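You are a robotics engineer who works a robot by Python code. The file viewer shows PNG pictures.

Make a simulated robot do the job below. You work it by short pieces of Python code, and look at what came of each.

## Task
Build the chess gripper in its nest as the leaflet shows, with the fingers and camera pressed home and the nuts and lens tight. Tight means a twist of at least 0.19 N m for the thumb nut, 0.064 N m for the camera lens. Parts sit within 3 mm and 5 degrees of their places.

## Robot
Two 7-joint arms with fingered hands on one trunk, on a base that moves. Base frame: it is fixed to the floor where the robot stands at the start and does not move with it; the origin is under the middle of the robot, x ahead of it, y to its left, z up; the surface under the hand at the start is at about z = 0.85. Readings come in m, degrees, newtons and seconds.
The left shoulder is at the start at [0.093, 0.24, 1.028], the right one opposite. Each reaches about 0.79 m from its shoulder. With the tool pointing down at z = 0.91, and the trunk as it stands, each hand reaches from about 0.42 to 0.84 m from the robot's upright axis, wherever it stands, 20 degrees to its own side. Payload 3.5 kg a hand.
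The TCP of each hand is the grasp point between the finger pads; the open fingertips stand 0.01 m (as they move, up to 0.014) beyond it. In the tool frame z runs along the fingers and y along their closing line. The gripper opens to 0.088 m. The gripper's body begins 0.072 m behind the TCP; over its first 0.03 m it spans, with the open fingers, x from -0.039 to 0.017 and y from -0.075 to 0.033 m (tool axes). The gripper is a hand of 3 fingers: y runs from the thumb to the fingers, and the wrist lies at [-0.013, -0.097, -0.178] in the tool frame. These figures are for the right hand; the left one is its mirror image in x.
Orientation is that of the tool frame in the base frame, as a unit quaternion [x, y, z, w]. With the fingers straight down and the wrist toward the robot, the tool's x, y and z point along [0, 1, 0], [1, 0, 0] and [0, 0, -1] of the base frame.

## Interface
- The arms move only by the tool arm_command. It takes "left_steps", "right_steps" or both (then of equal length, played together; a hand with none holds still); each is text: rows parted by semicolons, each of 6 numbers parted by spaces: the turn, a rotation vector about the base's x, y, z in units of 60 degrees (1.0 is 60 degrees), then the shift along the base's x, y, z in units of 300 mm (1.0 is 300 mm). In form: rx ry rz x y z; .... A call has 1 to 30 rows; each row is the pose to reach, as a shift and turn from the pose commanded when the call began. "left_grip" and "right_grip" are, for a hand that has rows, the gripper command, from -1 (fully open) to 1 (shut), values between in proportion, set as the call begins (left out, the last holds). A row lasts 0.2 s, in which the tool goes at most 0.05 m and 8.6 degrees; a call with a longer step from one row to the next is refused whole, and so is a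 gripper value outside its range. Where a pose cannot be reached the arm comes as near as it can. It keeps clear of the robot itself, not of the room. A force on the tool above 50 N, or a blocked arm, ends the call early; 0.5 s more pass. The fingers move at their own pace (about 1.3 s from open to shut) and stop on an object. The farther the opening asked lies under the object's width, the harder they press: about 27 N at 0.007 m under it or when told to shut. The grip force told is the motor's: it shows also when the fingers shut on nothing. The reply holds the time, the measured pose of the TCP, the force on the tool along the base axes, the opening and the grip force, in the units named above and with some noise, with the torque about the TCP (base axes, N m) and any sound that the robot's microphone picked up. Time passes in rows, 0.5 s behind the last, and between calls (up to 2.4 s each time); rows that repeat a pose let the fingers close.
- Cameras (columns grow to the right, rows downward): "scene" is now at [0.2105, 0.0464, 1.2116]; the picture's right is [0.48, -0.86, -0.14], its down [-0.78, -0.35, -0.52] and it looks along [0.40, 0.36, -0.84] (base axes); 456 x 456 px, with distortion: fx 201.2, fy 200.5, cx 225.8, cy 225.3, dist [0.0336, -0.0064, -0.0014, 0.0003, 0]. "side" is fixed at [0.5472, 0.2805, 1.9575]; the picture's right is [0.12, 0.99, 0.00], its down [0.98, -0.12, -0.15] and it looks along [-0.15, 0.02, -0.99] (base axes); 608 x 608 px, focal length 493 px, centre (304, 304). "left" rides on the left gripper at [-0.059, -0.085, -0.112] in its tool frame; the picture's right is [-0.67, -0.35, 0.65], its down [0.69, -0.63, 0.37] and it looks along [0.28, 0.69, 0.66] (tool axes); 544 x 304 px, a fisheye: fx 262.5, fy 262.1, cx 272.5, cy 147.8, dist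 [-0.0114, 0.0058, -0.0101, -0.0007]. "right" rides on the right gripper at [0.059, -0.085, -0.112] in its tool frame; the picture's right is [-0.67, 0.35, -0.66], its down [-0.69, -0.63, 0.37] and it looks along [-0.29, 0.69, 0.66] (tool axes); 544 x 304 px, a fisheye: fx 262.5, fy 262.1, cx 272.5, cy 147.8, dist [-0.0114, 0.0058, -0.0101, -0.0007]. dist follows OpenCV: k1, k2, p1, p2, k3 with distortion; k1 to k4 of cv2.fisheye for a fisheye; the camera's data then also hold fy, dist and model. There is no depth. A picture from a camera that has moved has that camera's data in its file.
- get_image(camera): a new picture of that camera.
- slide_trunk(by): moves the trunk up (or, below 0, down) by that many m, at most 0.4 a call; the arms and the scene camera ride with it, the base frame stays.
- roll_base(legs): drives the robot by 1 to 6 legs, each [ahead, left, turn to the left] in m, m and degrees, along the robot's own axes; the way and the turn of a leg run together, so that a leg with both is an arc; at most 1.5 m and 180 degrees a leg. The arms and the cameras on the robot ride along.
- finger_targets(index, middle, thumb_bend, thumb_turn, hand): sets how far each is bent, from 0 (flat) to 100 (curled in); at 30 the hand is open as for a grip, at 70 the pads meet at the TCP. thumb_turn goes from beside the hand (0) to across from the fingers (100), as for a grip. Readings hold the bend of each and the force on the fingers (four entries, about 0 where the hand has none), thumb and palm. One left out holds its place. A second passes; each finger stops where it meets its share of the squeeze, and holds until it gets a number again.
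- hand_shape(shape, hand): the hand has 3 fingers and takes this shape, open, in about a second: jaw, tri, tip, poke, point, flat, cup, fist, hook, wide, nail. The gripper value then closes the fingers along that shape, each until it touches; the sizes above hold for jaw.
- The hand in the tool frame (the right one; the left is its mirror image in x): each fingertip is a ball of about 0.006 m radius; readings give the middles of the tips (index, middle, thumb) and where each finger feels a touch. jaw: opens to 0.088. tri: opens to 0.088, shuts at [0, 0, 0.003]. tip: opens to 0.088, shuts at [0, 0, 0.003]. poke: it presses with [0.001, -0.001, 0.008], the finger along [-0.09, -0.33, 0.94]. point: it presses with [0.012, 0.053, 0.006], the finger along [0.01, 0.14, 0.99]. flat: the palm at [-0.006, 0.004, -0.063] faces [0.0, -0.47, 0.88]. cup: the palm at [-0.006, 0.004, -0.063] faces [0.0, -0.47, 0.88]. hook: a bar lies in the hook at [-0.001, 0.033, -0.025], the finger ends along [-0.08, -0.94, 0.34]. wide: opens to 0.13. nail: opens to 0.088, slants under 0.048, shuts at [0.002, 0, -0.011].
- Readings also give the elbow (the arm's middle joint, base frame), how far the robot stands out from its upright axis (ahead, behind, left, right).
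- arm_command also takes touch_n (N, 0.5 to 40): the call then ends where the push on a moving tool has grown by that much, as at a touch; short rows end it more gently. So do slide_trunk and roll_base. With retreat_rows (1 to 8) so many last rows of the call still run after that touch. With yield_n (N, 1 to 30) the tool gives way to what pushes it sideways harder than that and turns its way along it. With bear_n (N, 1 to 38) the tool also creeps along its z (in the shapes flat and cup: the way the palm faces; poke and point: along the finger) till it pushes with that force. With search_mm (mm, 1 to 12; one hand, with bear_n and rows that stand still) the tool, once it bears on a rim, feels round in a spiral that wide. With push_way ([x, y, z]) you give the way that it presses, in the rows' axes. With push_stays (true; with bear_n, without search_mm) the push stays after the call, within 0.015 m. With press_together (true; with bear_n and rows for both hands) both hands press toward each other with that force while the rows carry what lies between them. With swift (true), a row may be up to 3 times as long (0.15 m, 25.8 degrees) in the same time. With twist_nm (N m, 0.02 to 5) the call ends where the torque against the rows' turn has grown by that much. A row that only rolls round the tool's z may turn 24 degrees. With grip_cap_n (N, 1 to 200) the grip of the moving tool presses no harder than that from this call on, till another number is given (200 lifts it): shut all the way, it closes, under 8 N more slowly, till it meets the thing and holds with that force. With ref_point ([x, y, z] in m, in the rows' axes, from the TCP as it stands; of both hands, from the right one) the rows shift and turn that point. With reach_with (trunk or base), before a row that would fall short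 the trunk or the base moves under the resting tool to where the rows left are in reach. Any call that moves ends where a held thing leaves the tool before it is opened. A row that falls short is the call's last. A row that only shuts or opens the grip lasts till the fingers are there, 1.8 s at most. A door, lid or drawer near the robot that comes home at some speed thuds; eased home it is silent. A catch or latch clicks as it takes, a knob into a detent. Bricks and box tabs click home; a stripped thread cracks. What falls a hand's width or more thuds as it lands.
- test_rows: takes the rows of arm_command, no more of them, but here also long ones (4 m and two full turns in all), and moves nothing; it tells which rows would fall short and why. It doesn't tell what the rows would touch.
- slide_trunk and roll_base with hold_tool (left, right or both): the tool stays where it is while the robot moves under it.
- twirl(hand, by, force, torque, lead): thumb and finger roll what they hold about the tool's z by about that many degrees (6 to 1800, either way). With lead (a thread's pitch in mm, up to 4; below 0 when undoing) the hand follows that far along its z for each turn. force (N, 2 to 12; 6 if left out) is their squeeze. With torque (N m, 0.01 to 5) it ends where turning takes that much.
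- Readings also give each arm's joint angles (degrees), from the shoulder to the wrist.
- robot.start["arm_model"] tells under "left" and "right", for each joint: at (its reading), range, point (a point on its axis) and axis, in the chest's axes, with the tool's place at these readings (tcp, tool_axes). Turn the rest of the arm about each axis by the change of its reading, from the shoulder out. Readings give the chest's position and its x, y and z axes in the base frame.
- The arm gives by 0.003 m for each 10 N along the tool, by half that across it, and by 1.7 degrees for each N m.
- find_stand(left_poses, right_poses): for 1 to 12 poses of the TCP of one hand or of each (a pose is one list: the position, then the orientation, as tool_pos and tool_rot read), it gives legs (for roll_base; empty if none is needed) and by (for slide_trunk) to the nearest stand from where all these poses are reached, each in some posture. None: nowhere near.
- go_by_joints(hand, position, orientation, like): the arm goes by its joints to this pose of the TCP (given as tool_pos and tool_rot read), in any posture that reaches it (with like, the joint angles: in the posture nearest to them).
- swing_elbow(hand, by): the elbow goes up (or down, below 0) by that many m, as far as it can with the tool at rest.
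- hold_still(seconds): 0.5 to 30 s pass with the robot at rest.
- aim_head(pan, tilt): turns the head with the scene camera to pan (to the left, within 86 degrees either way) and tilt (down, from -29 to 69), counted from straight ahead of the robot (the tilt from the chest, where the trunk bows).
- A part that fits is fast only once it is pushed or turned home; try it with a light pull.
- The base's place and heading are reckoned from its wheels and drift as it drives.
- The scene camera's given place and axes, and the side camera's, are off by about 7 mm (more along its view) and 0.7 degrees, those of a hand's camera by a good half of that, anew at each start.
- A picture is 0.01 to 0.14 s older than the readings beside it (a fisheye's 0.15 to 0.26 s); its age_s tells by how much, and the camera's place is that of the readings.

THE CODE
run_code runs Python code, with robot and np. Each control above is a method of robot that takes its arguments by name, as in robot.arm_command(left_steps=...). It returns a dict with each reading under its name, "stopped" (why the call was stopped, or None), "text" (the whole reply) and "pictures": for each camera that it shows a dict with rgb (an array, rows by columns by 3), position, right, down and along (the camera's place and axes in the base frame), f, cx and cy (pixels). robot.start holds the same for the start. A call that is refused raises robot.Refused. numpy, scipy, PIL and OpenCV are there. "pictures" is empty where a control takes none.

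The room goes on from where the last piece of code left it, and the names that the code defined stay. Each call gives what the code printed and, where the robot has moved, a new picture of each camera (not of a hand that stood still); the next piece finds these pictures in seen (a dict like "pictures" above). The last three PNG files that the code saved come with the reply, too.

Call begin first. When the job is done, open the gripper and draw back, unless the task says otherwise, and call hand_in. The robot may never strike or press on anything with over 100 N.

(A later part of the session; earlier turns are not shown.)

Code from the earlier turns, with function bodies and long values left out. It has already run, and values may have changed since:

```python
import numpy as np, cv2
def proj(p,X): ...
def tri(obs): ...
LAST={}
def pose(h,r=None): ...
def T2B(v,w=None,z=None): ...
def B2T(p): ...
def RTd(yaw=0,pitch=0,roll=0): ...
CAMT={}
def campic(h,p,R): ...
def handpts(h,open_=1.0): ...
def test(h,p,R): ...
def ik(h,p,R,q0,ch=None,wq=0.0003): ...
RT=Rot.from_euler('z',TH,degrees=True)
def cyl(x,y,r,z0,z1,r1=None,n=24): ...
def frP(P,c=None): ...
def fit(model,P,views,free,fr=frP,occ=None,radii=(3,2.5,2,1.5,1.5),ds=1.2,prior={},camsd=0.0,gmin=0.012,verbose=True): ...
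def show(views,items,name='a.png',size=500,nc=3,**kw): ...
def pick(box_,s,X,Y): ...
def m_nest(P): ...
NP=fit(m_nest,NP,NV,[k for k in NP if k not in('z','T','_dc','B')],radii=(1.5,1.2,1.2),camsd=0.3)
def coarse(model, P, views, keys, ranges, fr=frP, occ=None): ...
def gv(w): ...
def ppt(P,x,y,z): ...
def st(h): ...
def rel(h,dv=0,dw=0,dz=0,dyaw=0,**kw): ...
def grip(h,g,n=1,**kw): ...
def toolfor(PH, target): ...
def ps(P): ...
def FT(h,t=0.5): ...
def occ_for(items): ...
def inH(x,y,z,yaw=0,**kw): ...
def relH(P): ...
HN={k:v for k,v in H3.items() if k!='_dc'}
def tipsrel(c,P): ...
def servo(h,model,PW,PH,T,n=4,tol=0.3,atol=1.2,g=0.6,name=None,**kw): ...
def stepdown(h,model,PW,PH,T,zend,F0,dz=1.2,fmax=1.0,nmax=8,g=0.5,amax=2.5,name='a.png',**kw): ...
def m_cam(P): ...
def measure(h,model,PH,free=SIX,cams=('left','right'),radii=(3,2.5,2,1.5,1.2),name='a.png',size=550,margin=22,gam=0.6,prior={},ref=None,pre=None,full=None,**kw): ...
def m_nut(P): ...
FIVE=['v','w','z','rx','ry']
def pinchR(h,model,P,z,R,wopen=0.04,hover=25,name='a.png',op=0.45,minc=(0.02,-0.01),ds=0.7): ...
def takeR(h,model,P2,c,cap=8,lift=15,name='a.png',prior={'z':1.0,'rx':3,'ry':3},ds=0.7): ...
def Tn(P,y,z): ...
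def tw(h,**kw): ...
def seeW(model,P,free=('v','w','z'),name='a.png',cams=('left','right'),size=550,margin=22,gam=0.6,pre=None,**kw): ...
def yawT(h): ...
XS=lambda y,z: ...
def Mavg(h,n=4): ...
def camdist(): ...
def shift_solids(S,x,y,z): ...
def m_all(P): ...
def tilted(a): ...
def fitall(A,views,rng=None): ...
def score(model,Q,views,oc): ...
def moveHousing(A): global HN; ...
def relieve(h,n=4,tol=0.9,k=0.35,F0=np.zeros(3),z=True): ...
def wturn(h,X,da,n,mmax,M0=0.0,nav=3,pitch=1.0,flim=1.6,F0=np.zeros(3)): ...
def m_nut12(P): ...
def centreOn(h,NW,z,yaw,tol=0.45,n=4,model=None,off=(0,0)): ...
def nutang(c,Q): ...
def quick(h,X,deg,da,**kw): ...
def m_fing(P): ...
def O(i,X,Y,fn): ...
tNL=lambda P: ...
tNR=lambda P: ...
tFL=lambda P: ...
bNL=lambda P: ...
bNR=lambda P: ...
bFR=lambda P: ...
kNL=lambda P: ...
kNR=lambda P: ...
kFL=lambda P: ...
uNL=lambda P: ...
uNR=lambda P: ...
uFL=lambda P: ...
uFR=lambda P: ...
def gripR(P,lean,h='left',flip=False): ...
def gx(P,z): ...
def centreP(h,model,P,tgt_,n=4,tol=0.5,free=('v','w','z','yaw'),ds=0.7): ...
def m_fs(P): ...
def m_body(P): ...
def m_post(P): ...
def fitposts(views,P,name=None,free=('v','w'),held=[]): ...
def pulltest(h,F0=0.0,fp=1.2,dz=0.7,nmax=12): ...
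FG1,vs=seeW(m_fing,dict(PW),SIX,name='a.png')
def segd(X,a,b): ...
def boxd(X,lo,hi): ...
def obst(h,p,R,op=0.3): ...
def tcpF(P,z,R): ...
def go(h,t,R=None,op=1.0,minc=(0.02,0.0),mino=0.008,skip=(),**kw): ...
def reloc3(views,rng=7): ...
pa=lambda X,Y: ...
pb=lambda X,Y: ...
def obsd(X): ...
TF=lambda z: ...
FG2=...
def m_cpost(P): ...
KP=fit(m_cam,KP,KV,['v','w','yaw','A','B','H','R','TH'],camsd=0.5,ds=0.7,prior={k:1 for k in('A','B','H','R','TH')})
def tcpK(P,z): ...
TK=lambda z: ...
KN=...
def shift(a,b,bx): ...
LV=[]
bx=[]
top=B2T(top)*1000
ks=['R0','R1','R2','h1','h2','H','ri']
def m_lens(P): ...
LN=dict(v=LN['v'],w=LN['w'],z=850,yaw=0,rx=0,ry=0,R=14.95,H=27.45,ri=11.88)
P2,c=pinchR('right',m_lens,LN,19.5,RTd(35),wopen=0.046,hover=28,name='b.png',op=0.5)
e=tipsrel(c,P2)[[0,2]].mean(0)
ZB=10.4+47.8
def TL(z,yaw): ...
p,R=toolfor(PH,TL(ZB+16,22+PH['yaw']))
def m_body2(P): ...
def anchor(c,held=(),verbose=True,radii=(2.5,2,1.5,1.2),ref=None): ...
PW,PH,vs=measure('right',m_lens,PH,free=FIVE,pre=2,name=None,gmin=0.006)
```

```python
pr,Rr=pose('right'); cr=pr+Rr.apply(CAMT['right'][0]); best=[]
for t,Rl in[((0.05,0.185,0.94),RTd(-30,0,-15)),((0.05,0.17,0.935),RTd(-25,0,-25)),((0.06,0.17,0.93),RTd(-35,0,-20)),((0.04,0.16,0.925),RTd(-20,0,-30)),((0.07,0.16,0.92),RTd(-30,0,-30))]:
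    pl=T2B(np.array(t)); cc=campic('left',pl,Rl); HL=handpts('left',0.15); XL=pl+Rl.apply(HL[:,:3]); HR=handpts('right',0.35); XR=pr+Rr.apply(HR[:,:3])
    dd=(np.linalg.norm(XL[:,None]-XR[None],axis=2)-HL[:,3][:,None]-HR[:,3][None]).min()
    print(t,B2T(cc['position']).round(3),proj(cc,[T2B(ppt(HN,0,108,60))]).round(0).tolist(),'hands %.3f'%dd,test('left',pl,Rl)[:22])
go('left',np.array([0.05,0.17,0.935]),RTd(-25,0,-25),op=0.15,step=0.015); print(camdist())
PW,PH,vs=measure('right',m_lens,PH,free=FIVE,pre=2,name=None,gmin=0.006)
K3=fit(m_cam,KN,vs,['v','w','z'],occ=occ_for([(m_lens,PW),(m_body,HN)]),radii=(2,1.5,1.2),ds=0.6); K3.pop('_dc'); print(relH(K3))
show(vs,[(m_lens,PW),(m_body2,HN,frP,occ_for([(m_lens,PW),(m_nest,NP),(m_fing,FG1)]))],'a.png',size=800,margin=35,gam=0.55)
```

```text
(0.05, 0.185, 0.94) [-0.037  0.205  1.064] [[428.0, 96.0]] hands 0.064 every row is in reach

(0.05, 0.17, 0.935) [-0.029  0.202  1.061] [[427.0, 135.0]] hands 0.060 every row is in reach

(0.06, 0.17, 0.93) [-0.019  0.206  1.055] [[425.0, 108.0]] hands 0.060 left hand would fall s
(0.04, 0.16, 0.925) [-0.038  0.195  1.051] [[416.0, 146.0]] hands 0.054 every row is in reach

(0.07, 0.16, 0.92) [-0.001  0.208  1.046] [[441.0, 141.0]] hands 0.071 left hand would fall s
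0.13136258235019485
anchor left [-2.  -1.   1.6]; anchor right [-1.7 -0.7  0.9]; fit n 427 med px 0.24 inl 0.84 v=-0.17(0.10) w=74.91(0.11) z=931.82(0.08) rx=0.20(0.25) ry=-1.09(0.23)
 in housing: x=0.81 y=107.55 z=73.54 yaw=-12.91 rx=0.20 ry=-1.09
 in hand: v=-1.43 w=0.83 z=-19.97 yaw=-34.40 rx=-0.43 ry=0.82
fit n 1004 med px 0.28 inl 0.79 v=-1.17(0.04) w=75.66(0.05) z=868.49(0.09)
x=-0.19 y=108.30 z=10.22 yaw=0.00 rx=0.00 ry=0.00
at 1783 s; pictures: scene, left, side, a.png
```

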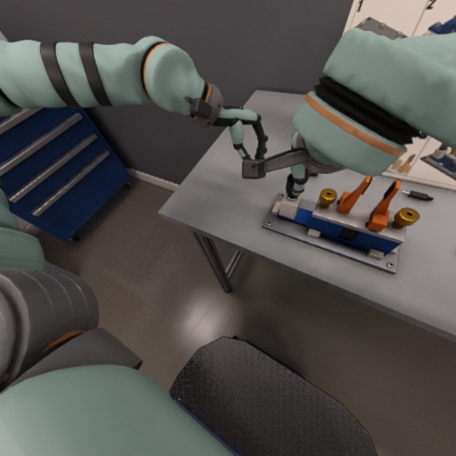

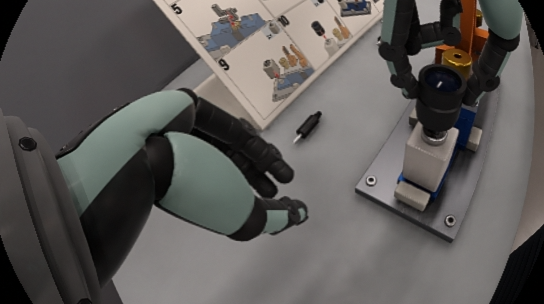

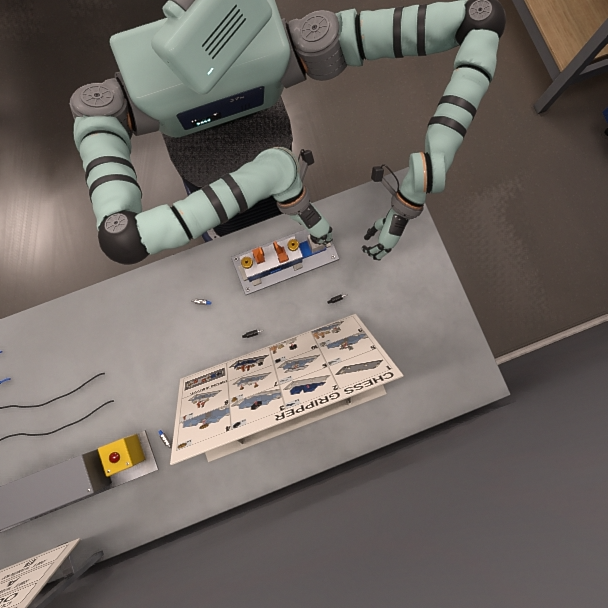

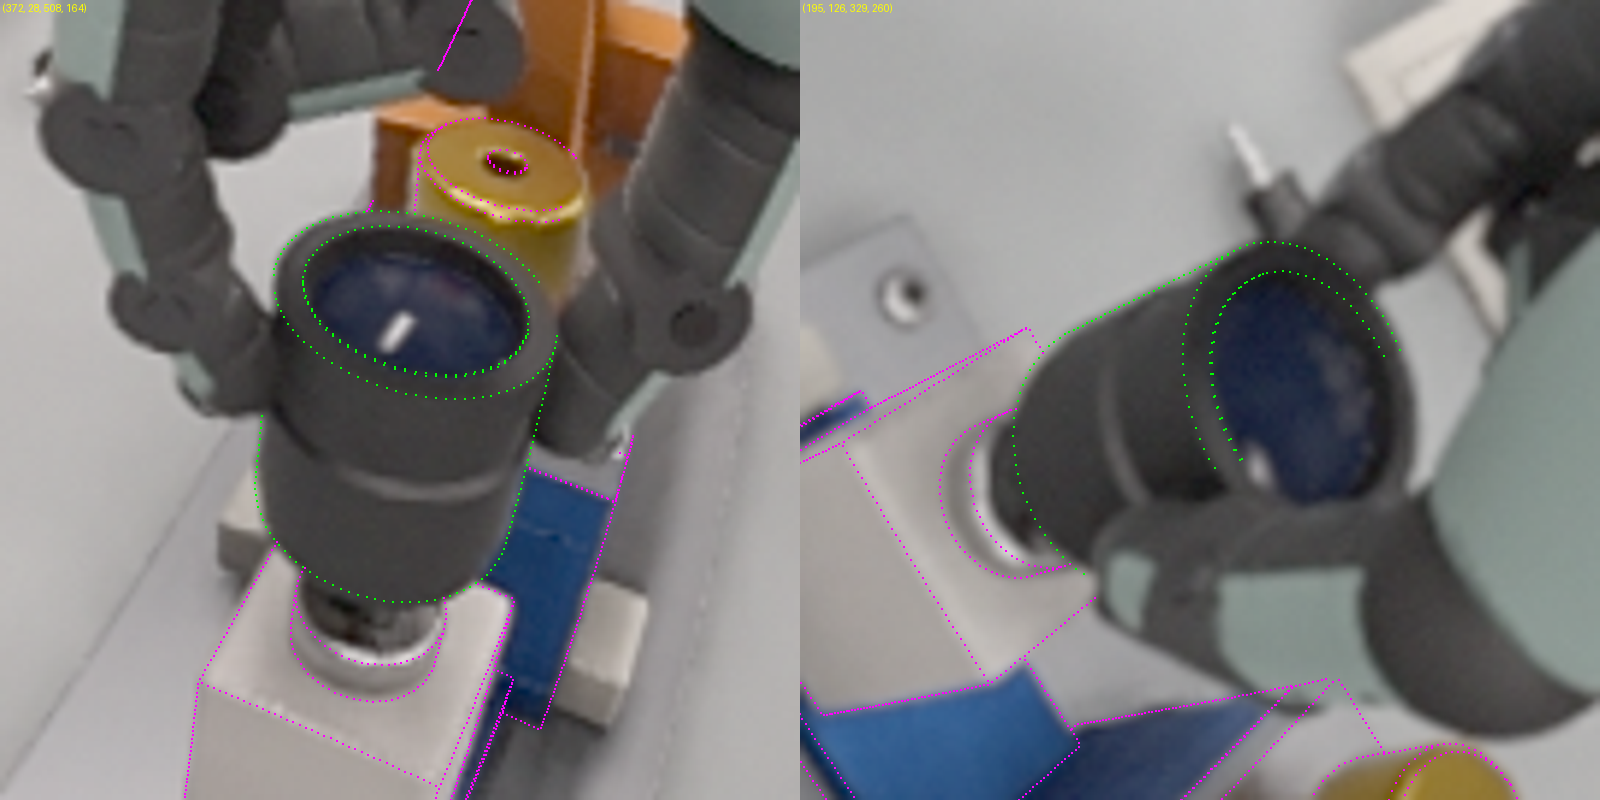

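```python
PW,PH,vs=servo('right',m_lens,PW,PH,TL(ZB+3.2,PW['yaw']),n=5,tol=0.3,atol=0.9,free=FIVE,name=None,gmin=0.006)
F0=FT('right')[0]; print(F0)
PW,PH,vs=stepdown('right',m_lens,PW,PH,TL(50,PW['yaw']),HN['z']+52,-0.4,dz=1.1,fmax=1.2,nmax=10,amax=4,free=FIVE,gmin=0.006)
st('right')
```

```text
anchor left [-2.  -1.7  1.5]; anchor right [-0.9 -0.7  1.3];  in housing: x=0.02 y=108.29 z=60.74 yaw=-12.82 rx=0.15 ry=-0.69
 in hand: v=-0.72 w=0.39 z=-20.89 yaw=-34.39 rx=-0.43 ry=0.43
[-0.275  -0.1463 -0.57  ]
anchor left [-2.1 -0.8  1.8]; anchor right [-2.1 -0.2  1.9];  in housing: x=0.18 y=108.32 z=59.93 yaw=-12.85 rx=0.40 ry=-0.78
 in hand: v=-1.06 w=0.68 z=-20.28 yaw=-34.39 rx=-0.20 ry=0.30
   F [-0.1 -0.1 -0.6]
anchor left [-2.  -1.6  0.5]; anchor right [-1.4 -0.8  1. ];  in housing: x=-0.21 y=107.89 z=59.88 yaw=-12.77 rx=-0.70 ry=-1.80
 in hand: v=-0.70 w=-0.08 z=-19.93 yaw=-34.38 rx=-1.29 ry=-0.77
   F [ 0.1 -0.2  0.1]
anchor left [-2.  -1.2  1. ]; anchor right [-1.7 -0.1  0.7];  in housing: x=0.41 y=107.50 z=57.27 yaw=-12.79 rx=0.07 ry=-0.30
 in hand: v=-0.95 w=0.30 z=-20.24 yaw=-34.39 rx=-0.48 ry=0.74
   F [ 0.6 -0.3 -1.5]
anchor left [-2.  -1.1  1.4]; anchor right [-1.8 -0.9  0.9];  in housing: x=0.46 y=107.47 z=56.94 yaw=-12.73 rx=-0.24 ry=-0.19
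 in hand: v=-0.56 w=-0.23 z=-20.46 yaw=-34.40 rx=-0.79 ry=0.83
   F [ 0.9 -1.8 -1. ]
anchor left [-2.  -1.2  1.6]; anchor right [-1.8 -1.   0.6];  in housing: x=0.55 y=107.27 z=56.54 yaw=-12.72 rx=-0.56 ry=-0.29
 in hand: v=-0.54 w=-0.36 z=-20.31 yaw=-34.40 rx=-1.14 ry=0.82
   F [ 0.6 -1.7  2. ]
right T [ -2.3  74.7 936. ] F [ 0.6 -1.7  2. ] M [ 0.03 -0.01  0.01] w 0.0236 gf 8.2 ff [7.3, 0.0, 0.1, 0.0, 7.4, 0.1] tips [[0.2, 19.1, 3.2], [-6.8, -1.4, -49.1], [0.5, -18.0, 2.1]]
at 1793 s; pictures: scene, right, side, a.png
```

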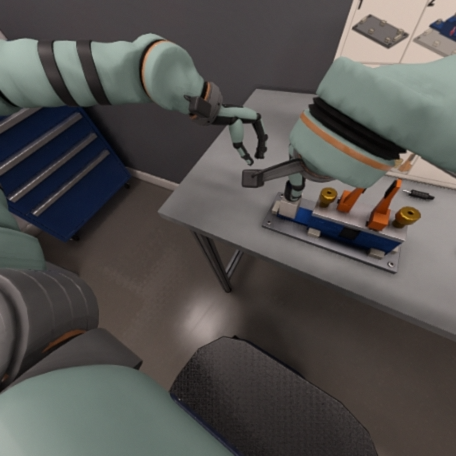

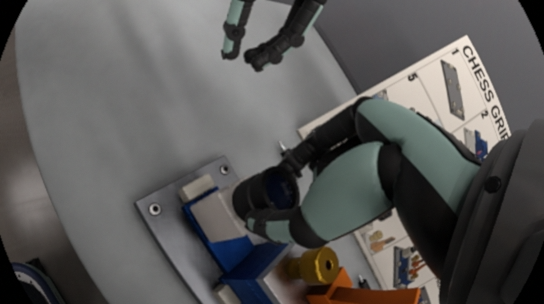

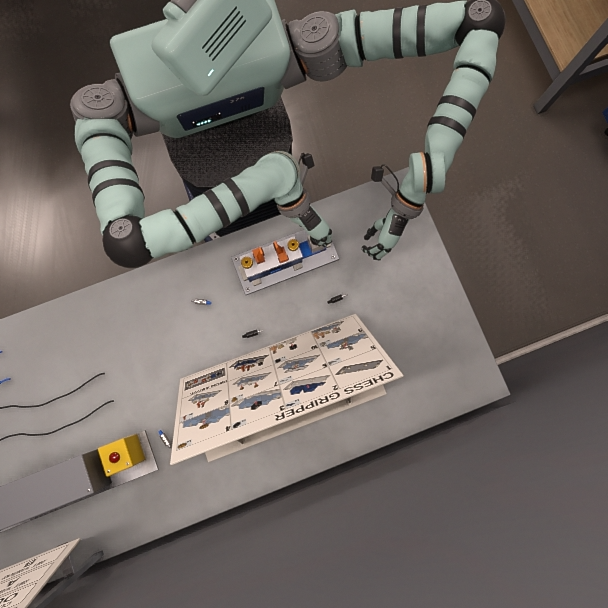

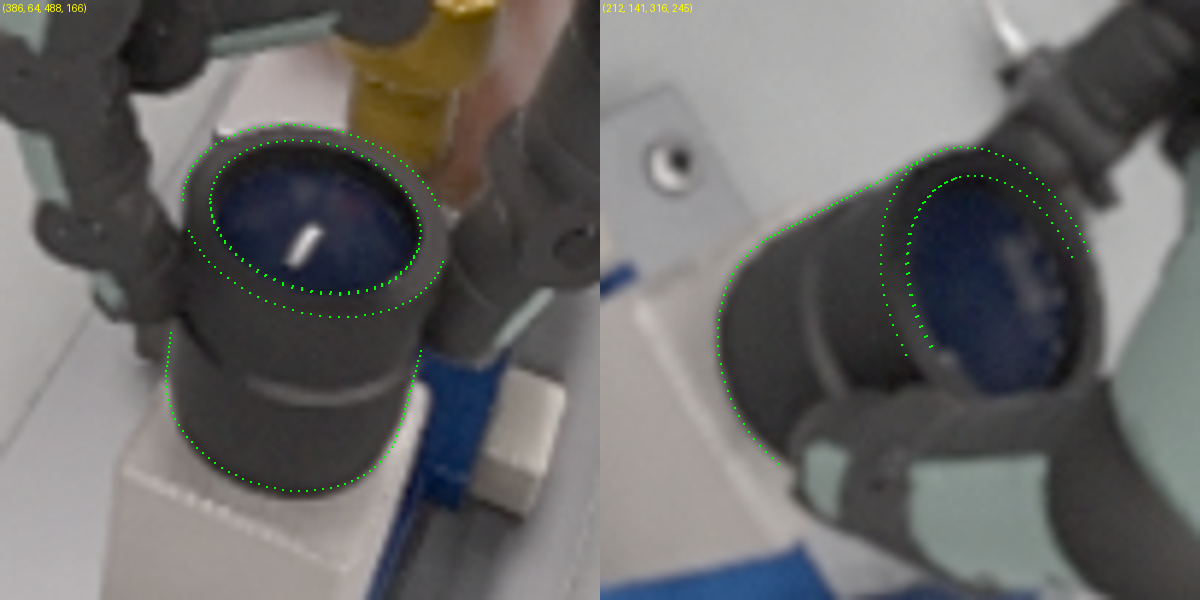

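```python
rel('right',dv=0.3,dw=-0.8); print(FT('right'))
OBS=(np.array([0.05,0.17,0.935]),RTd(-25,0,-25)); AWAY=(np.array([0.06,0.26,0.96]),RTd(-10,0,-25))
go('left',*AWAY,op=0.15,step=0.02)
LW=dict(PW)
r=tw('right',by=180,force=5,torque=0.04,lead=1.0); print(yawT('right'))
go('left',*OBS,op=0.15,step=0.02)
LW,vs=seeW(m_lens,LW,FIVE,pre=np.arange(-2.5,1,0.5),gmin=0.006,gam=0.55); print(tipsrel(vs[1],dict(LW,yaw=0)))
```

```text
(array([ 0.3769, -1.4284,  1.73  ]), array([0.0293, 0.0338, 0.    ]))
   | fingers rolled: 181.0
   | strokes: 6
stopped None
right T [ -1.3  75.1 934.9] F [ 0.1 -0.1 -0.4] M [ 0.    0.01 -0.05] w 0.0324 gf 0.0 ff [0.0, 0.0, 0.0, 0.0, 0.0, 0.1] tips [[-0.4, 23.5, 4.7], [-7.0, -3.6, -38.8], [0.4, -24.2, 2.4]]
21.613146821667083
anchor left [-2.3 -1.3  1.8]; anchor right [-0.8 -0.3  0.5]; fit n 454 med px 0.25 inl 0.82 v=-0.81(0.13) w=74.75(0.11) z=914.39(0.09) rx=-0.50(0.27) ry=0.51(0.27)
 in housing: x=0.17 y=107.39 z=56.12 yaw=-12.72 rx=-0.50 ry=0.51
[[ 21.7   8.7  16.1]
 [ -2.3  -8.1  58.7]
 [-23.   -8.2  16.8]]
at 1811 s; pictures: scene, right, side, a.png
```

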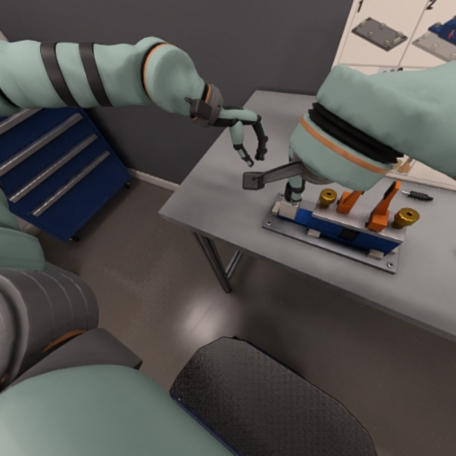

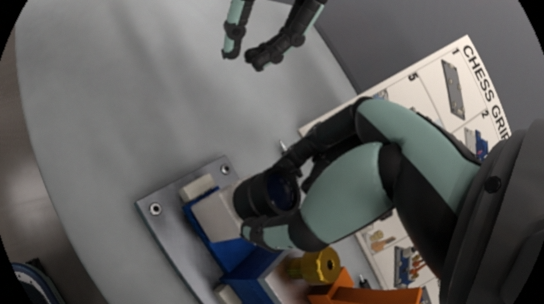

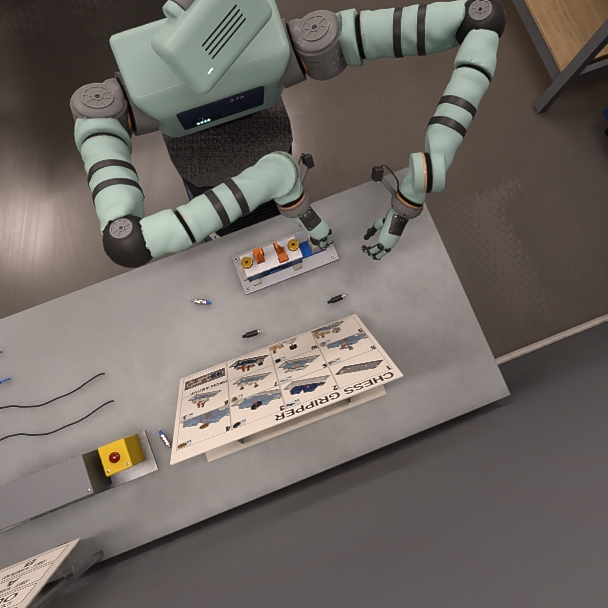

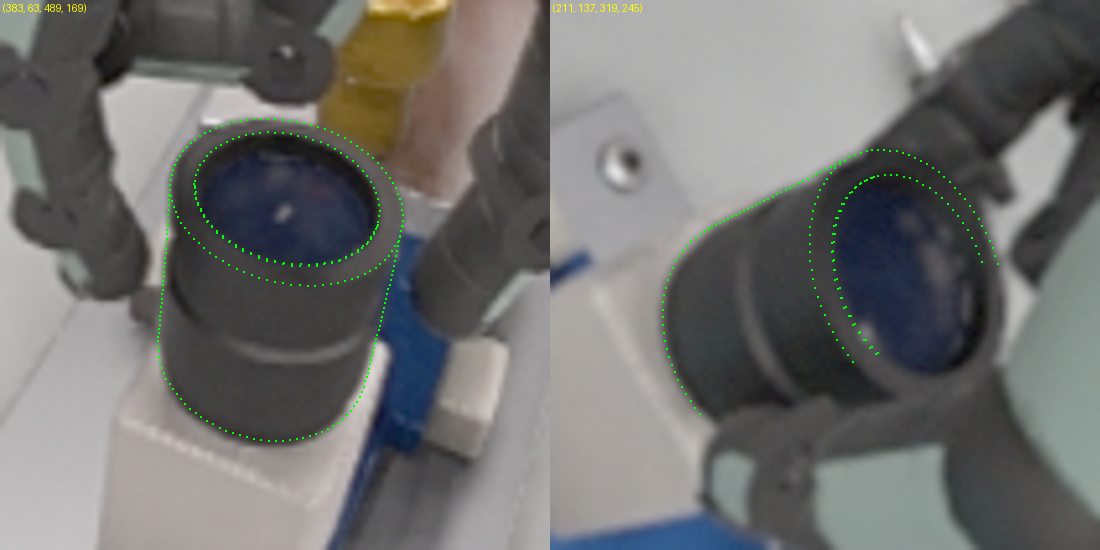

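```python
go('left',*AWAY,op=0.15,step=0.02)
rel('right',dv=0.4,dw=-0.2,dz=2.3)
r=tw('right',by=720,force=5,torque=0.04,lead=1.0); print(yawT('right'))
if yawT('right')>10: go('left',*OBS,op=0.15,step=0.02)
LW,vs=seeW(m_lens,LW,FIVE,pre=np.arange(-4.5,1,0.5),gmin=0.006,gam=0.55); print(tipsrel(vs[1],dict(LW,yaw=0)))
```

```text
| fingers rolled: 610.0
   | strokes: 15
stopped the twist at the wrist rose to the torque asked for
right T [ -2.4  74.2 934.9] F [-0.1 -0.  -0.1] M [ 0.02 -0.   -0.02] w 0.033 gf 0.1 ff [0.0, 0.1, 0.0, 0.0, 0.0, 0.0] tips [[-0.4, 23.5, 4.7], [-6.9, -3.4, -39.9], [-0.6, -23.7, 1.7]]
21.614807050146176
anchor left [-1.7 -0.1  1. ]; anchor right [-1.8 -0.7  0.4]; fit n 487 med px 0.22 inl 0.83 v=-0.73(0.11) w=74.86(0.11) z=913.06(0.08) rx=0.07(0.26) ry=0.09(0.24)
 in housing: x=0.25 y=107.50 z=54.78 yaw=-12.72 rx=0.07 ry=0.09
[[ 22.4   8.8  17.5]
 [ -1.1  -7.4  61.6]
 [-21.4  -8.8  19.5]]
at 1848 s; pictures: scene, side, a.png
```

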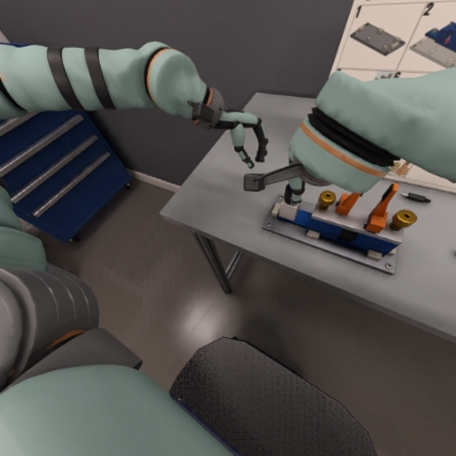

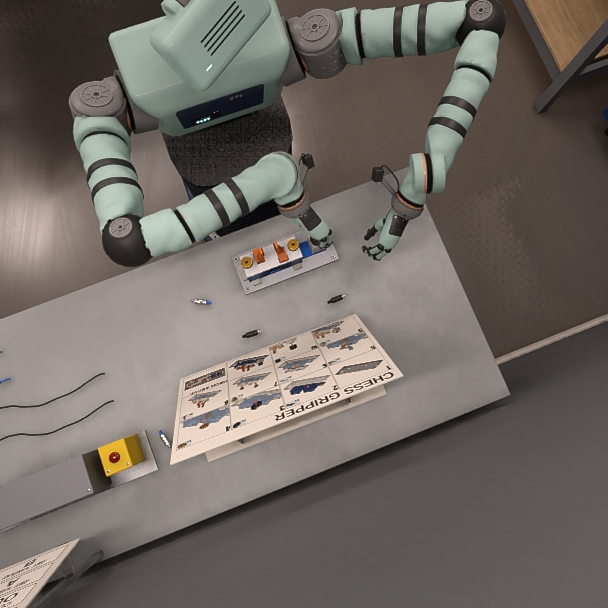

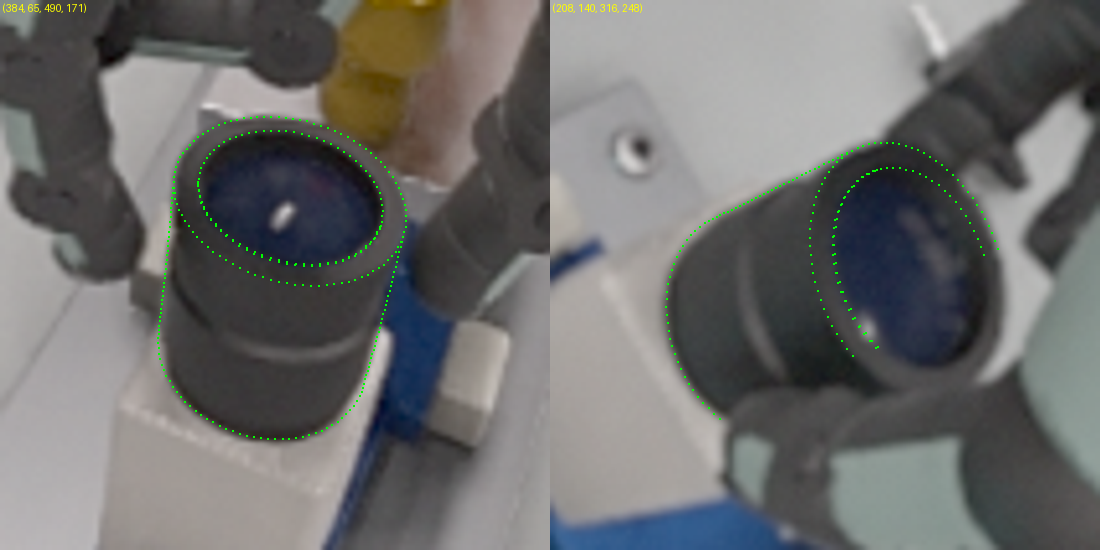

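```python
import inspect
print(st('right') if True else None)
print(st('left'))
```

```text
right T [ -2.4  74.2 935. ] F [-0.2 -0.1  0.1] M [-0.02 -0.   -0.05] w 0.033 gf 0.0 ff [0.1, 0.1, 0.1, 0.0, 0.0, 0.0] tips [[-0.4, 23.5, 4.7], [-6.9, -3.4, -39.9], [-0.6, -23.7, 1.7]]
None
left T [ 49.2 171.1 933.9] F [0.2 0.1 0.1] M [0.   0.01 0.  ] w 0.0107 gf 0.1 ff [0.0, 0.0, 0.1, 0.0, 0.0, 0.0] tips [[-5.0, 11.8, 2.8], [8.7, 11.9, 3.3], [-0.2, -13.2, 2.7]]
None
at 1848 s; pictures: none, as the robot has not moved
```

```python
print(LW, HN)
print('yaw',yawT('right'), OBS, AWAY)
```

```text
{'v': -0.7263442736510666, 'w': 74.86135874614786, 'z': 913.0567156560049, 'yaw': np.float64(-12.645645419702209), 'rx': 0.07199938877587807, 'ry': 0.08728394116887869, 'R': 14.95, 'H': 27.45, 'ri': 11.88} {'v': -0.8304940196884821, 'w': -32.64037708316415, 'z': 858.2737116831053, 'yaw': 0.0780963243753912, 'W': 24.89189772706509, 'L': 64.97011831957552, 'H': 48.86228015914483, 'G': 12.660820787064056, 'C': 38.3217485786989, 'IW': 9.37085937284708, 'IG': 17.33896214762754, 'S': 53.231003032212605, 'SH': 66.04363966557344, 'PW': 17.888061566616493, 'PL': 126.71819225375415, 'PH': 8.46851855338249, 'LH': 13.31760315618261, 'CH': 38.991522920960165, 'PY': 108.36353765459856, 'PZ': 19.19866977699003, 'WI': 20.64836031878557, 'SR': 2.763249275576182, 'LW': 22.170251275725846, 'FH': 9.012731076770656, 'PS': 5.666026807476676, 'rx': 0, 'ry': 0}
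yaw 21.614807050146176 (array([0.05 , 0.17 , 0.935]), Rotation.from_matrix(array([[ 0.1669,  0.9829, -0.0778],
                            [ 0.8908, -0.1842, -0.4154],
                            [-0.4226, -0.    , -0.9063]]))) (array([0.06, 0.26, 0.96]), Rotation.from_matrix(array([[-0.0693,  0.9971,  0.0323],
                            [ 0.9037,  0.0765, -0.4214],
                            [-0.4226,  0.    , -0.9063]])))
at 1848 s; pictures: none, as the robot has not moved
```

```python
go('left',*AWAY,op=0.15,step=0.02)
F0,M0=Mavg('right',8); print('free',F0.round(2),M0.round(3))
grip('right',1.0,grip_cap_n=8)
print(Mavg('right',5))
XL=ppt(HN,0.2,107.5,75); print(XL)
```

```text
free [ 0.   -0.05  0.05] [-0.001  0.     0.   ]
right T [ -2.   74.5 934.9] F [ 1.6  0.4 -0. ] M [-0.03 -0.01  0.02] w 0.0258 gf 7.9 ff [8.3, 0.0, 0.0, 0.1, 6.4, 0.0] tips [[-0.6, 17.3, 2.8], [-6.8, -3.0, -49.1], [0.4, -20.0, 2.3]]
(array([1.3235, 0.8292, 0.002 ]), array([-0.0024,  0.0068,  0.022 ]))
[-0.0008  0.0749  0.9333]
at 1858 s; pictures: scene, right, left, side
```

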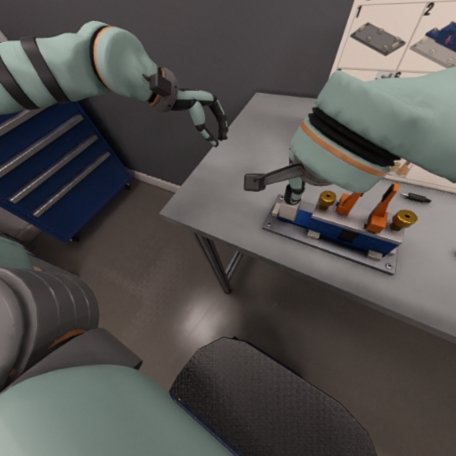

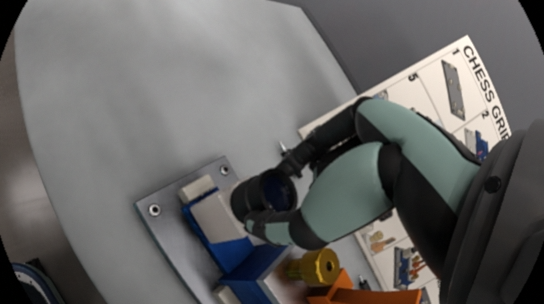

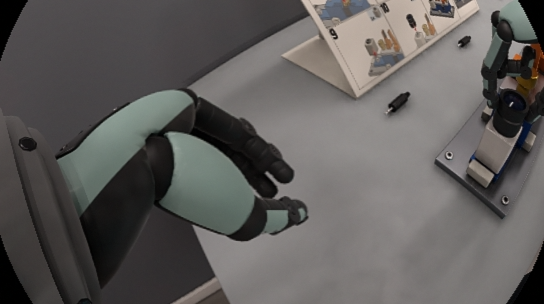

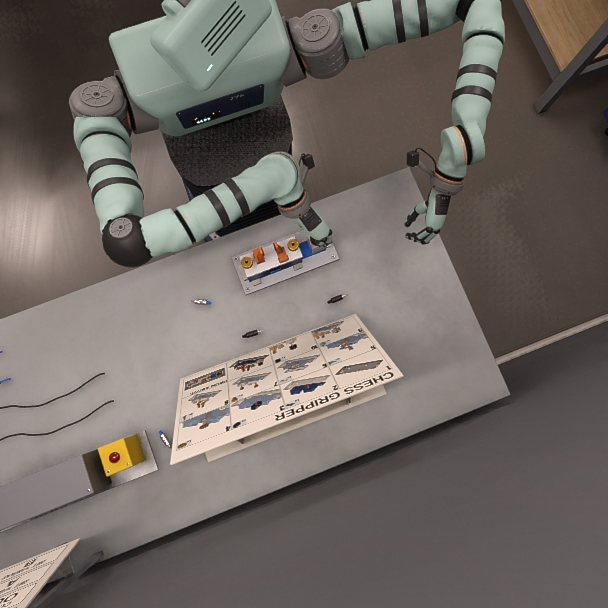

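```python
relieve('right',n=3,tol=0.7)
print(Mavg('right',5))
o=wturn('right',XL,2.0,8,0.06,nav=5,pitch=0.8)
```

```text
(array([-1.294 ,  0.2679, -0.118 ]), array([-0.0076,  0.0185,  0.024 ]))
yaw 19.6 Mz 0.034 Mxy [-0.    0.01] F [-1.6  1.2  0. ] ff [7.3, 0.0, 0.0, 0.0, 8.2, 0.0] tips [[-0.1, 17.3], [-7.0, -2.2], [-1.0, -20.1]]
yaw 17.6 Mz 0.105 Mxy [ 0.03 -0.01] F [ 0.7  0.8 -0.1] ff [7.9, 0.0, 0.0, 0.1, 7.2, 0.0] tips [[-0.1, 17.3], [-7.0, -2.2], [-0.1, -19.7]]
at 1871 s; pictures: scene, right, side
```

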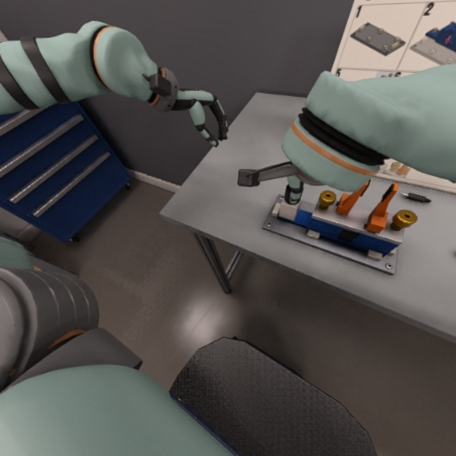

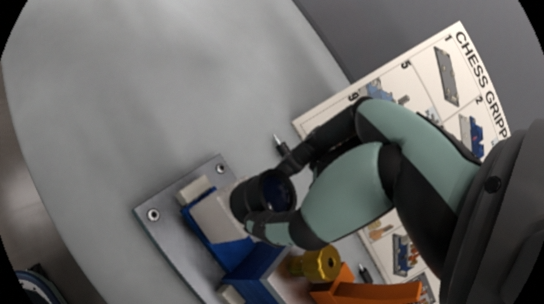

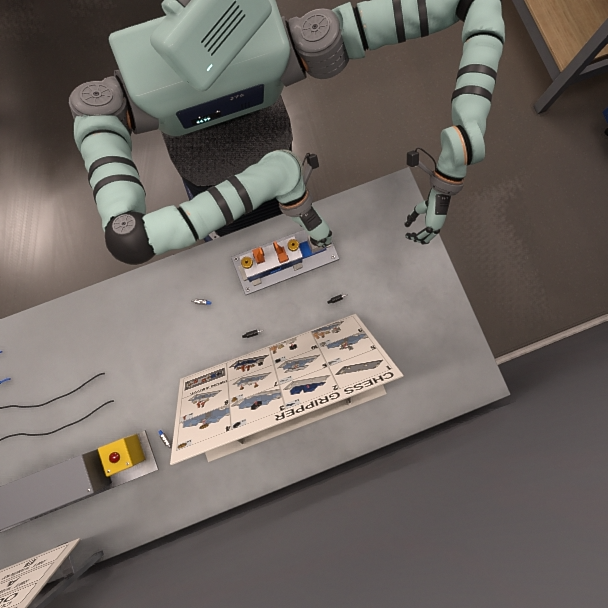

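```python
for k in range(2):
    F,M=Mavg('right',8); d=B2T(pose('right')[0])-XL
    print(F.round(2),M.round(3),'Mz about axis %.3f'%(M[2]+d[0]*F[1]-d[1]*F[0]),'yaw %.2f'%yawT('right'),LAST['right_finger forces'],(np.array(LAST['right_fingertips'])*1000).round(1).tolist())
print(LAST['text'])
```

```text
[ 0.8   0.46 -0.1 ] [ 0.009 -0.016  0.086] Mz about axis 0.086 yaw 17.61 [7.8, 0.0, 0.1, 0.1, 7.2, 0.0] [[-0.1, 17.3, 2.5], [-7.0, -2.2, -49.2], [-0.1, -19.7, 2.0]]
[0.72 0.4  0.01] [-0.002 -0.016  0.084] Mz about axis 0.083 yaw 17.61 [8.0, 0.0, 0.1, 0.0, 7.2, 0.0] [[-0.1, 17.3, 2.5], [-7.0, -2.2, -49.2], [-0.1, -19.7, 2.0]]
Traceback (most recent call last):
  File "code206", line 4, in <module>
    print(LAST['text'])
          ~~~~^^^^^^^^
KeyError: 'text'
at 1879 s; pictures: scene, side
```

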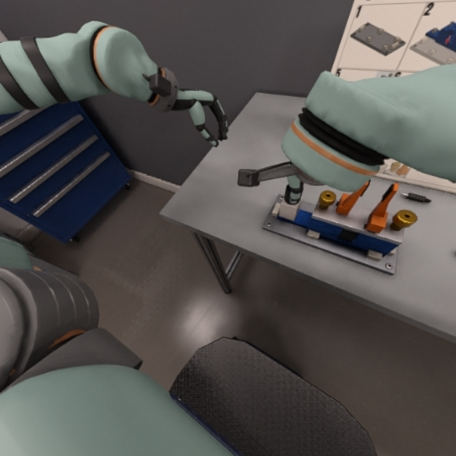

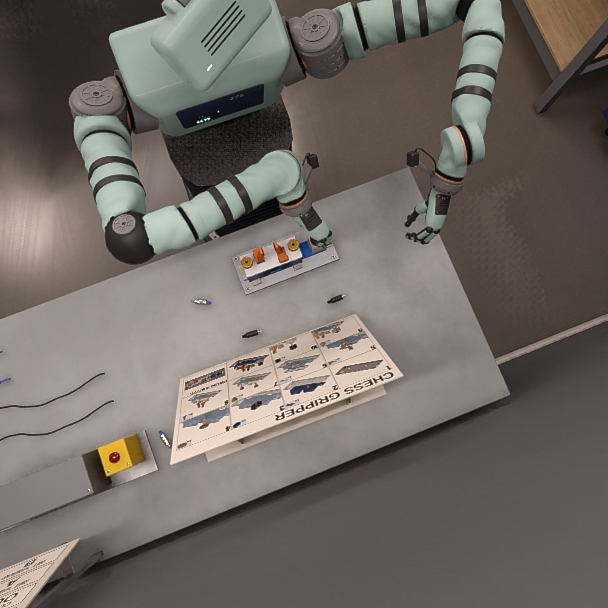

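```python
o=wturn('right',XL,0.5,1,0.09,nav=8,pitch=0.8)
F,M=Mavg('right',8); d=B2T(pose('right')[0])-XL
print(F.round(2),M.round(3),'Mz about axis %.3f'%(M[2]+d[0]*F[1]-d[1]*F[0]),'yaw %.2f'%yawT('right'))
```

```text
yaw 17.1 Mz 0.071 Mxy [ 0.01 -0.02] F [-0.9  0.   0.1] ff [6.1, 0.1, 0.1, 0.0, 7.7, 0.0] tips [[-0.1, 17.3], [-7.0, -2.2], [-0.1, -19.7]]
[-0.81  0.19  0.15] [-0.    -0.015  0.066] Mz about axis 0.066 yaw 17.11
at 1888 s; pictures: scene, side
```

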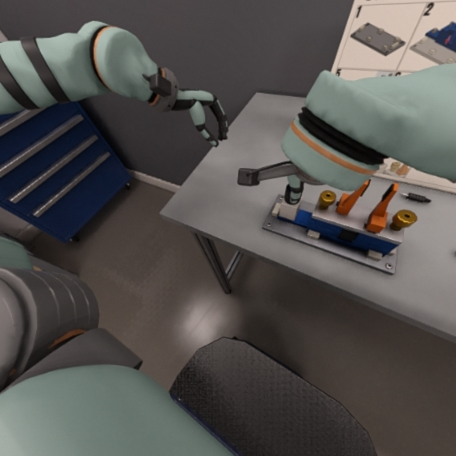

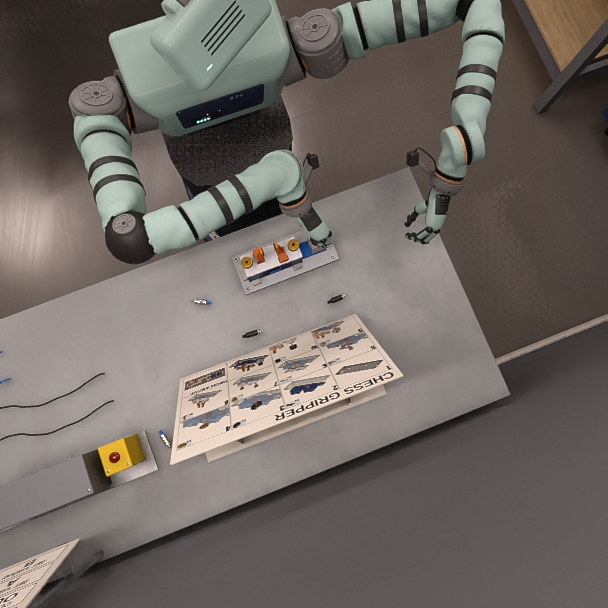

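```python
o=wturn('right',XL,1.0,5,0.092,nav=7,pitch=0.8)
F,M=Mavg('right',8); d=B2T(pose('right')[0])-XL
print(F.round(2),M.round(3),'Mz about axis %.3f'%(M[2]+d[0]*F[1]-d[1]*F[0]),'yaw %.2f'%yawT('right'))
```

```text
yaw 16.1 Mz 0.051 Mxy [ 0.02 -0.01] F [0.6 0.1 0.7] ff [7.8, 0.0, 0.1, 0.1, 8.0, 0.0] tips [[0.1, 18.2], [-7.0, -2.2], [-0.1, -19.7]]
yaw 15.1 Mz 0.071 Mxy [-0.01 -0.  ] F [0.7 0.1 0.8] ff [7.7, 0.0, 0.0, 0.0, 7.2, 0.0] tips [[-0.8, 17.5], [-7.0, -2.2], [-0.1, -19.7]]
yaw 14.1 Mz 0.083 Mxy [ 0.   -0.02] F [-0.7 -0.1 -0.1] ff [6.2, 0.1, 0.1, 0.0, 7.2, 0.0] tips [[-0.8, 17.5], [-7.0, -2.2], [-0.1, -19.7]]
yaw 13.1 Mz 0.068 Mxy [ 0.01 -0.  ] F [1.5 0.2 0. ] ff [7.7, 0.0, 0.0, 0.1, 6.6, 0.1] tips [[-0.8, 17.5], [-7.0, -2.2], [-0.1, -19.7]]
yaw 12.1 Mz 0.082 Mxy [ 0.01 -0.02] F [2.  0.3 1.1] ff [7.9, 0.1, 0.0, 0.0, 5.9, 0.0] tips [[0.4, 18.4], [-7.0, -2.2], [-0.5, -19.9]]
[1.88 0.1  1.13] [ 0.004 -0.01   0.071] Mz about axis 0.071 yaw 12.11
at 1916 s; pictures: scene, right, side
```

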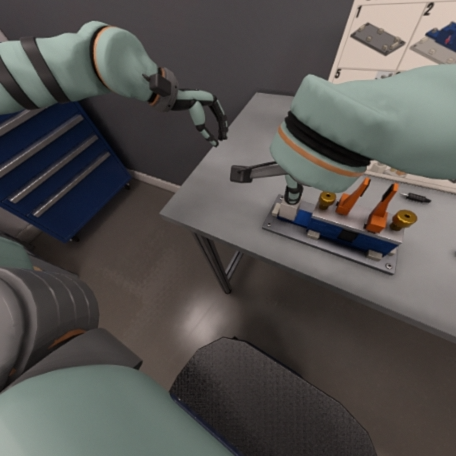

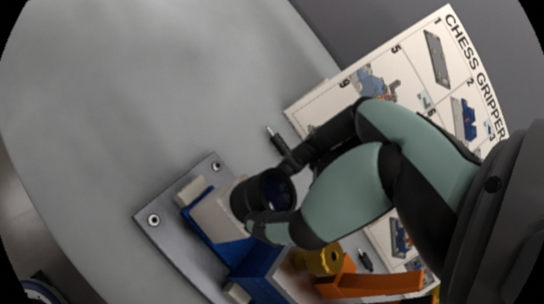

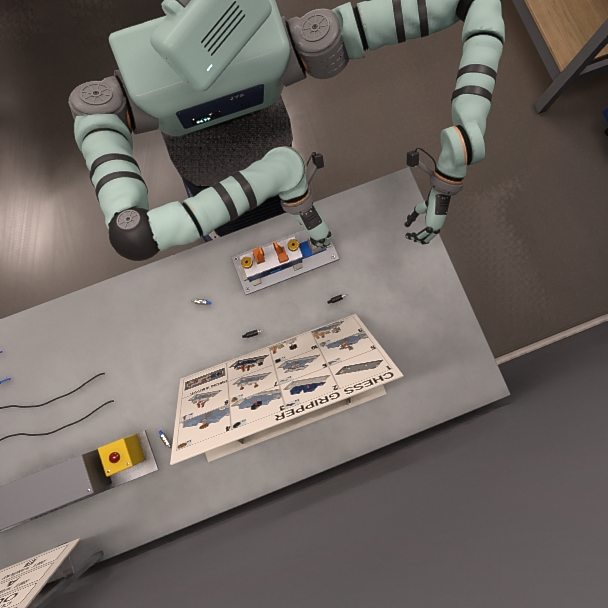

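```python
from PIL import Image
def avgpic(cam,n=4):
    return np.mean([robot.get_image(camera=cam)['pictures'][cam]['rgb'].astype(float) for i in range(n)],0)
A=avgpic('right')
o=wturn('right',XL,2.0,4,0.10,nav=6,pitch=0.8)
B=avgpic('right')
def crop(I,b,s=7,g=0.5):
    c=(np.clip(I[b[1]:b[3],b[0]:b[2]]/255,0,1)**g*255).astype('uint8'); return Image.fromarray(c).resize((c.shape[1]*s,c.shape[0]*s),Image.BICUBIC)
b=(205,150,315,250)
a1,b1=crop(A,b),crop(B,b); im=Image.new('RGB',(a1.width*2,a1.height)); im.paste(a1,(0,0)); im.paste(b1,(a1.width,0)); im.save('a.png')
```

```text
yaw 10.1 Mz 0.054 Mxy [-0.01 -0.  ] F [-0.3  0.6  1.4] ff [7.7, 0.0, 0.0, 0.0, 7.5, 0.0] tips [[0.8, 17.4], [-7.0, -2.2], [0.6, -20.0]]
yaw 8.1 Mz 0.094 Mxy [-0.    0.03] F [0.3 1.6 0.1] ff [7.5, 0.0, 0.0, 0.0, 7.1, 0.0] tips [[0.3, 16.8], [-7.0, -2.2], [0.1, -19.6]]
yaw 6.1 Mz 0.103 Mxy [-0.    0.02] F [ 1.1  0.1 -0. ] ff [6.8, 0.1, 0.0, 0.0, 6.8, 0.0] tips [[1.3, 16.4], [-7.0, -2.2], [0.1, -20.6]]
at 1932 s; pictures: scene, right, side, a.png
```

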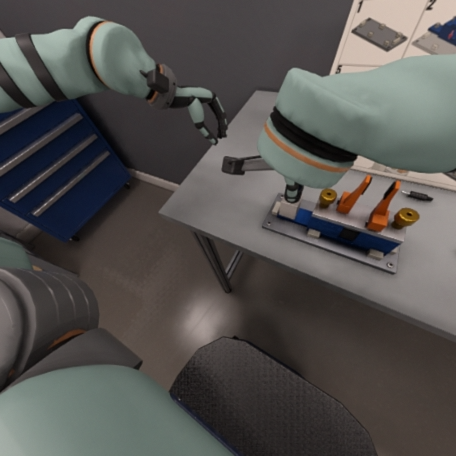

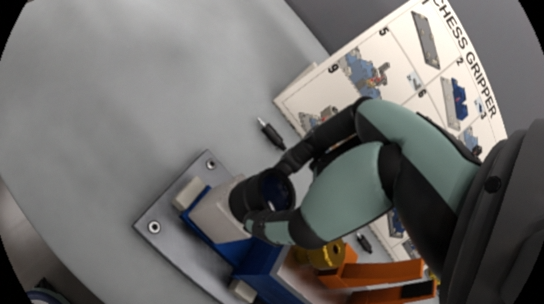

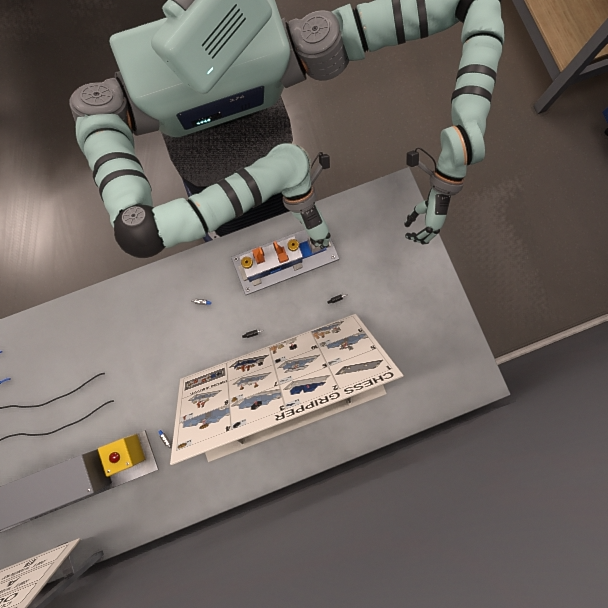

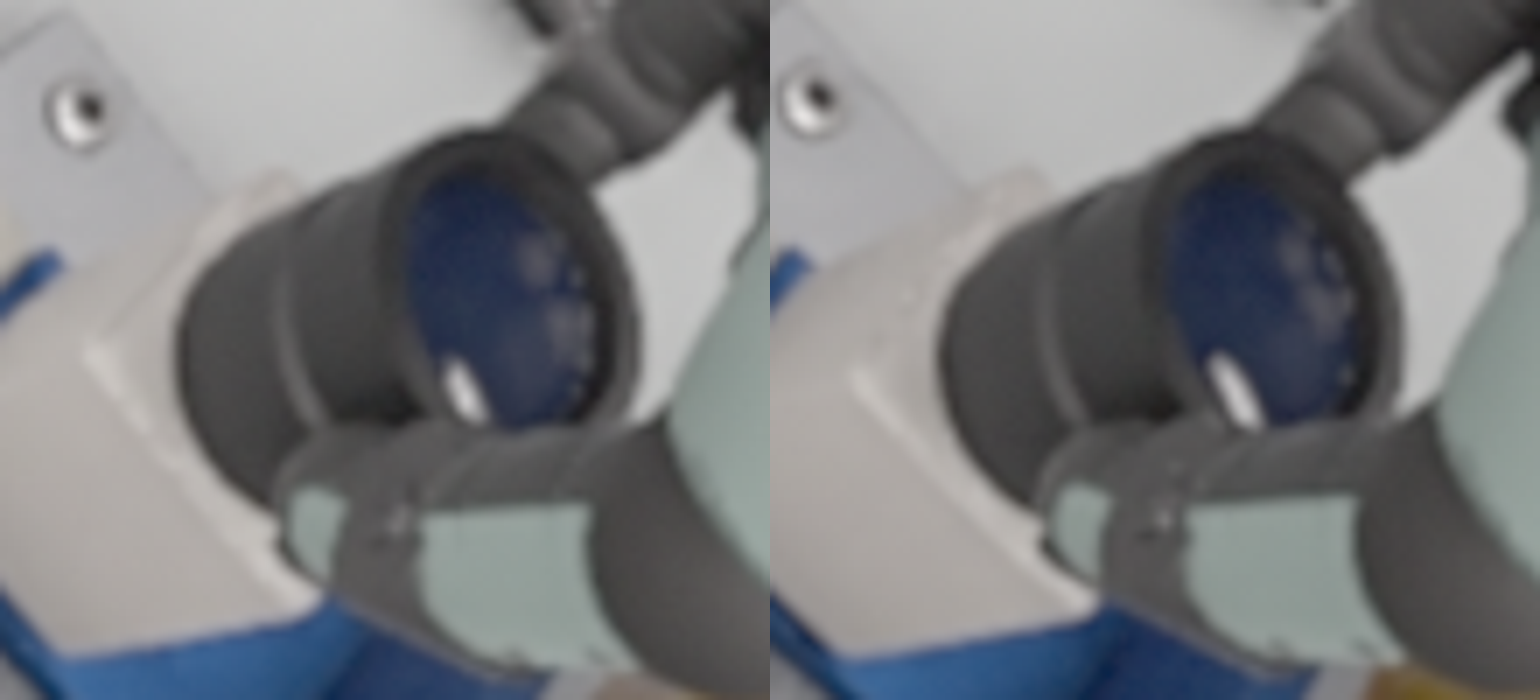

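```python
F,M=Mavg('right',8); d=B2T(pose('right')[0])-XL
print(F.round(2),M.round(3),'Mz about axis %.3f'%(M[2]+d[0]*F[1]-d[1]*F[0]),'yaw %.2f'%yawT('right'))
grip('right',gv(0.046))
print(Mavg('right',4))
go('left',*OBS,op=0.15,step=0.02)
print(camdist())
```

```text
[ 0.16 -0.82 -0.02] [-0.003  0.014  0.105] Mz about axis 0.104 yaw 6.11
right T [ -0.4  75.4 935.4] F [ 0.   0.3 -0.1] M [ 0.01 -0.01 -0.01] w 0.0457 gf 0.1 ff [0.1, 0.0, 0.0, 0.0, 0.0, 0.0] tips [[0.0, 29.7, 3.0], [-7.3, -3.1, -38.9], [-0.4, -30.5, 2.1]]
(array([-0.1451,  0.0682, -0.075 ]), array([-0.0061, -0.0036, -0.005 ]))
0.101767141012687
at 1941 s; pictures: scene, right, left, side
```

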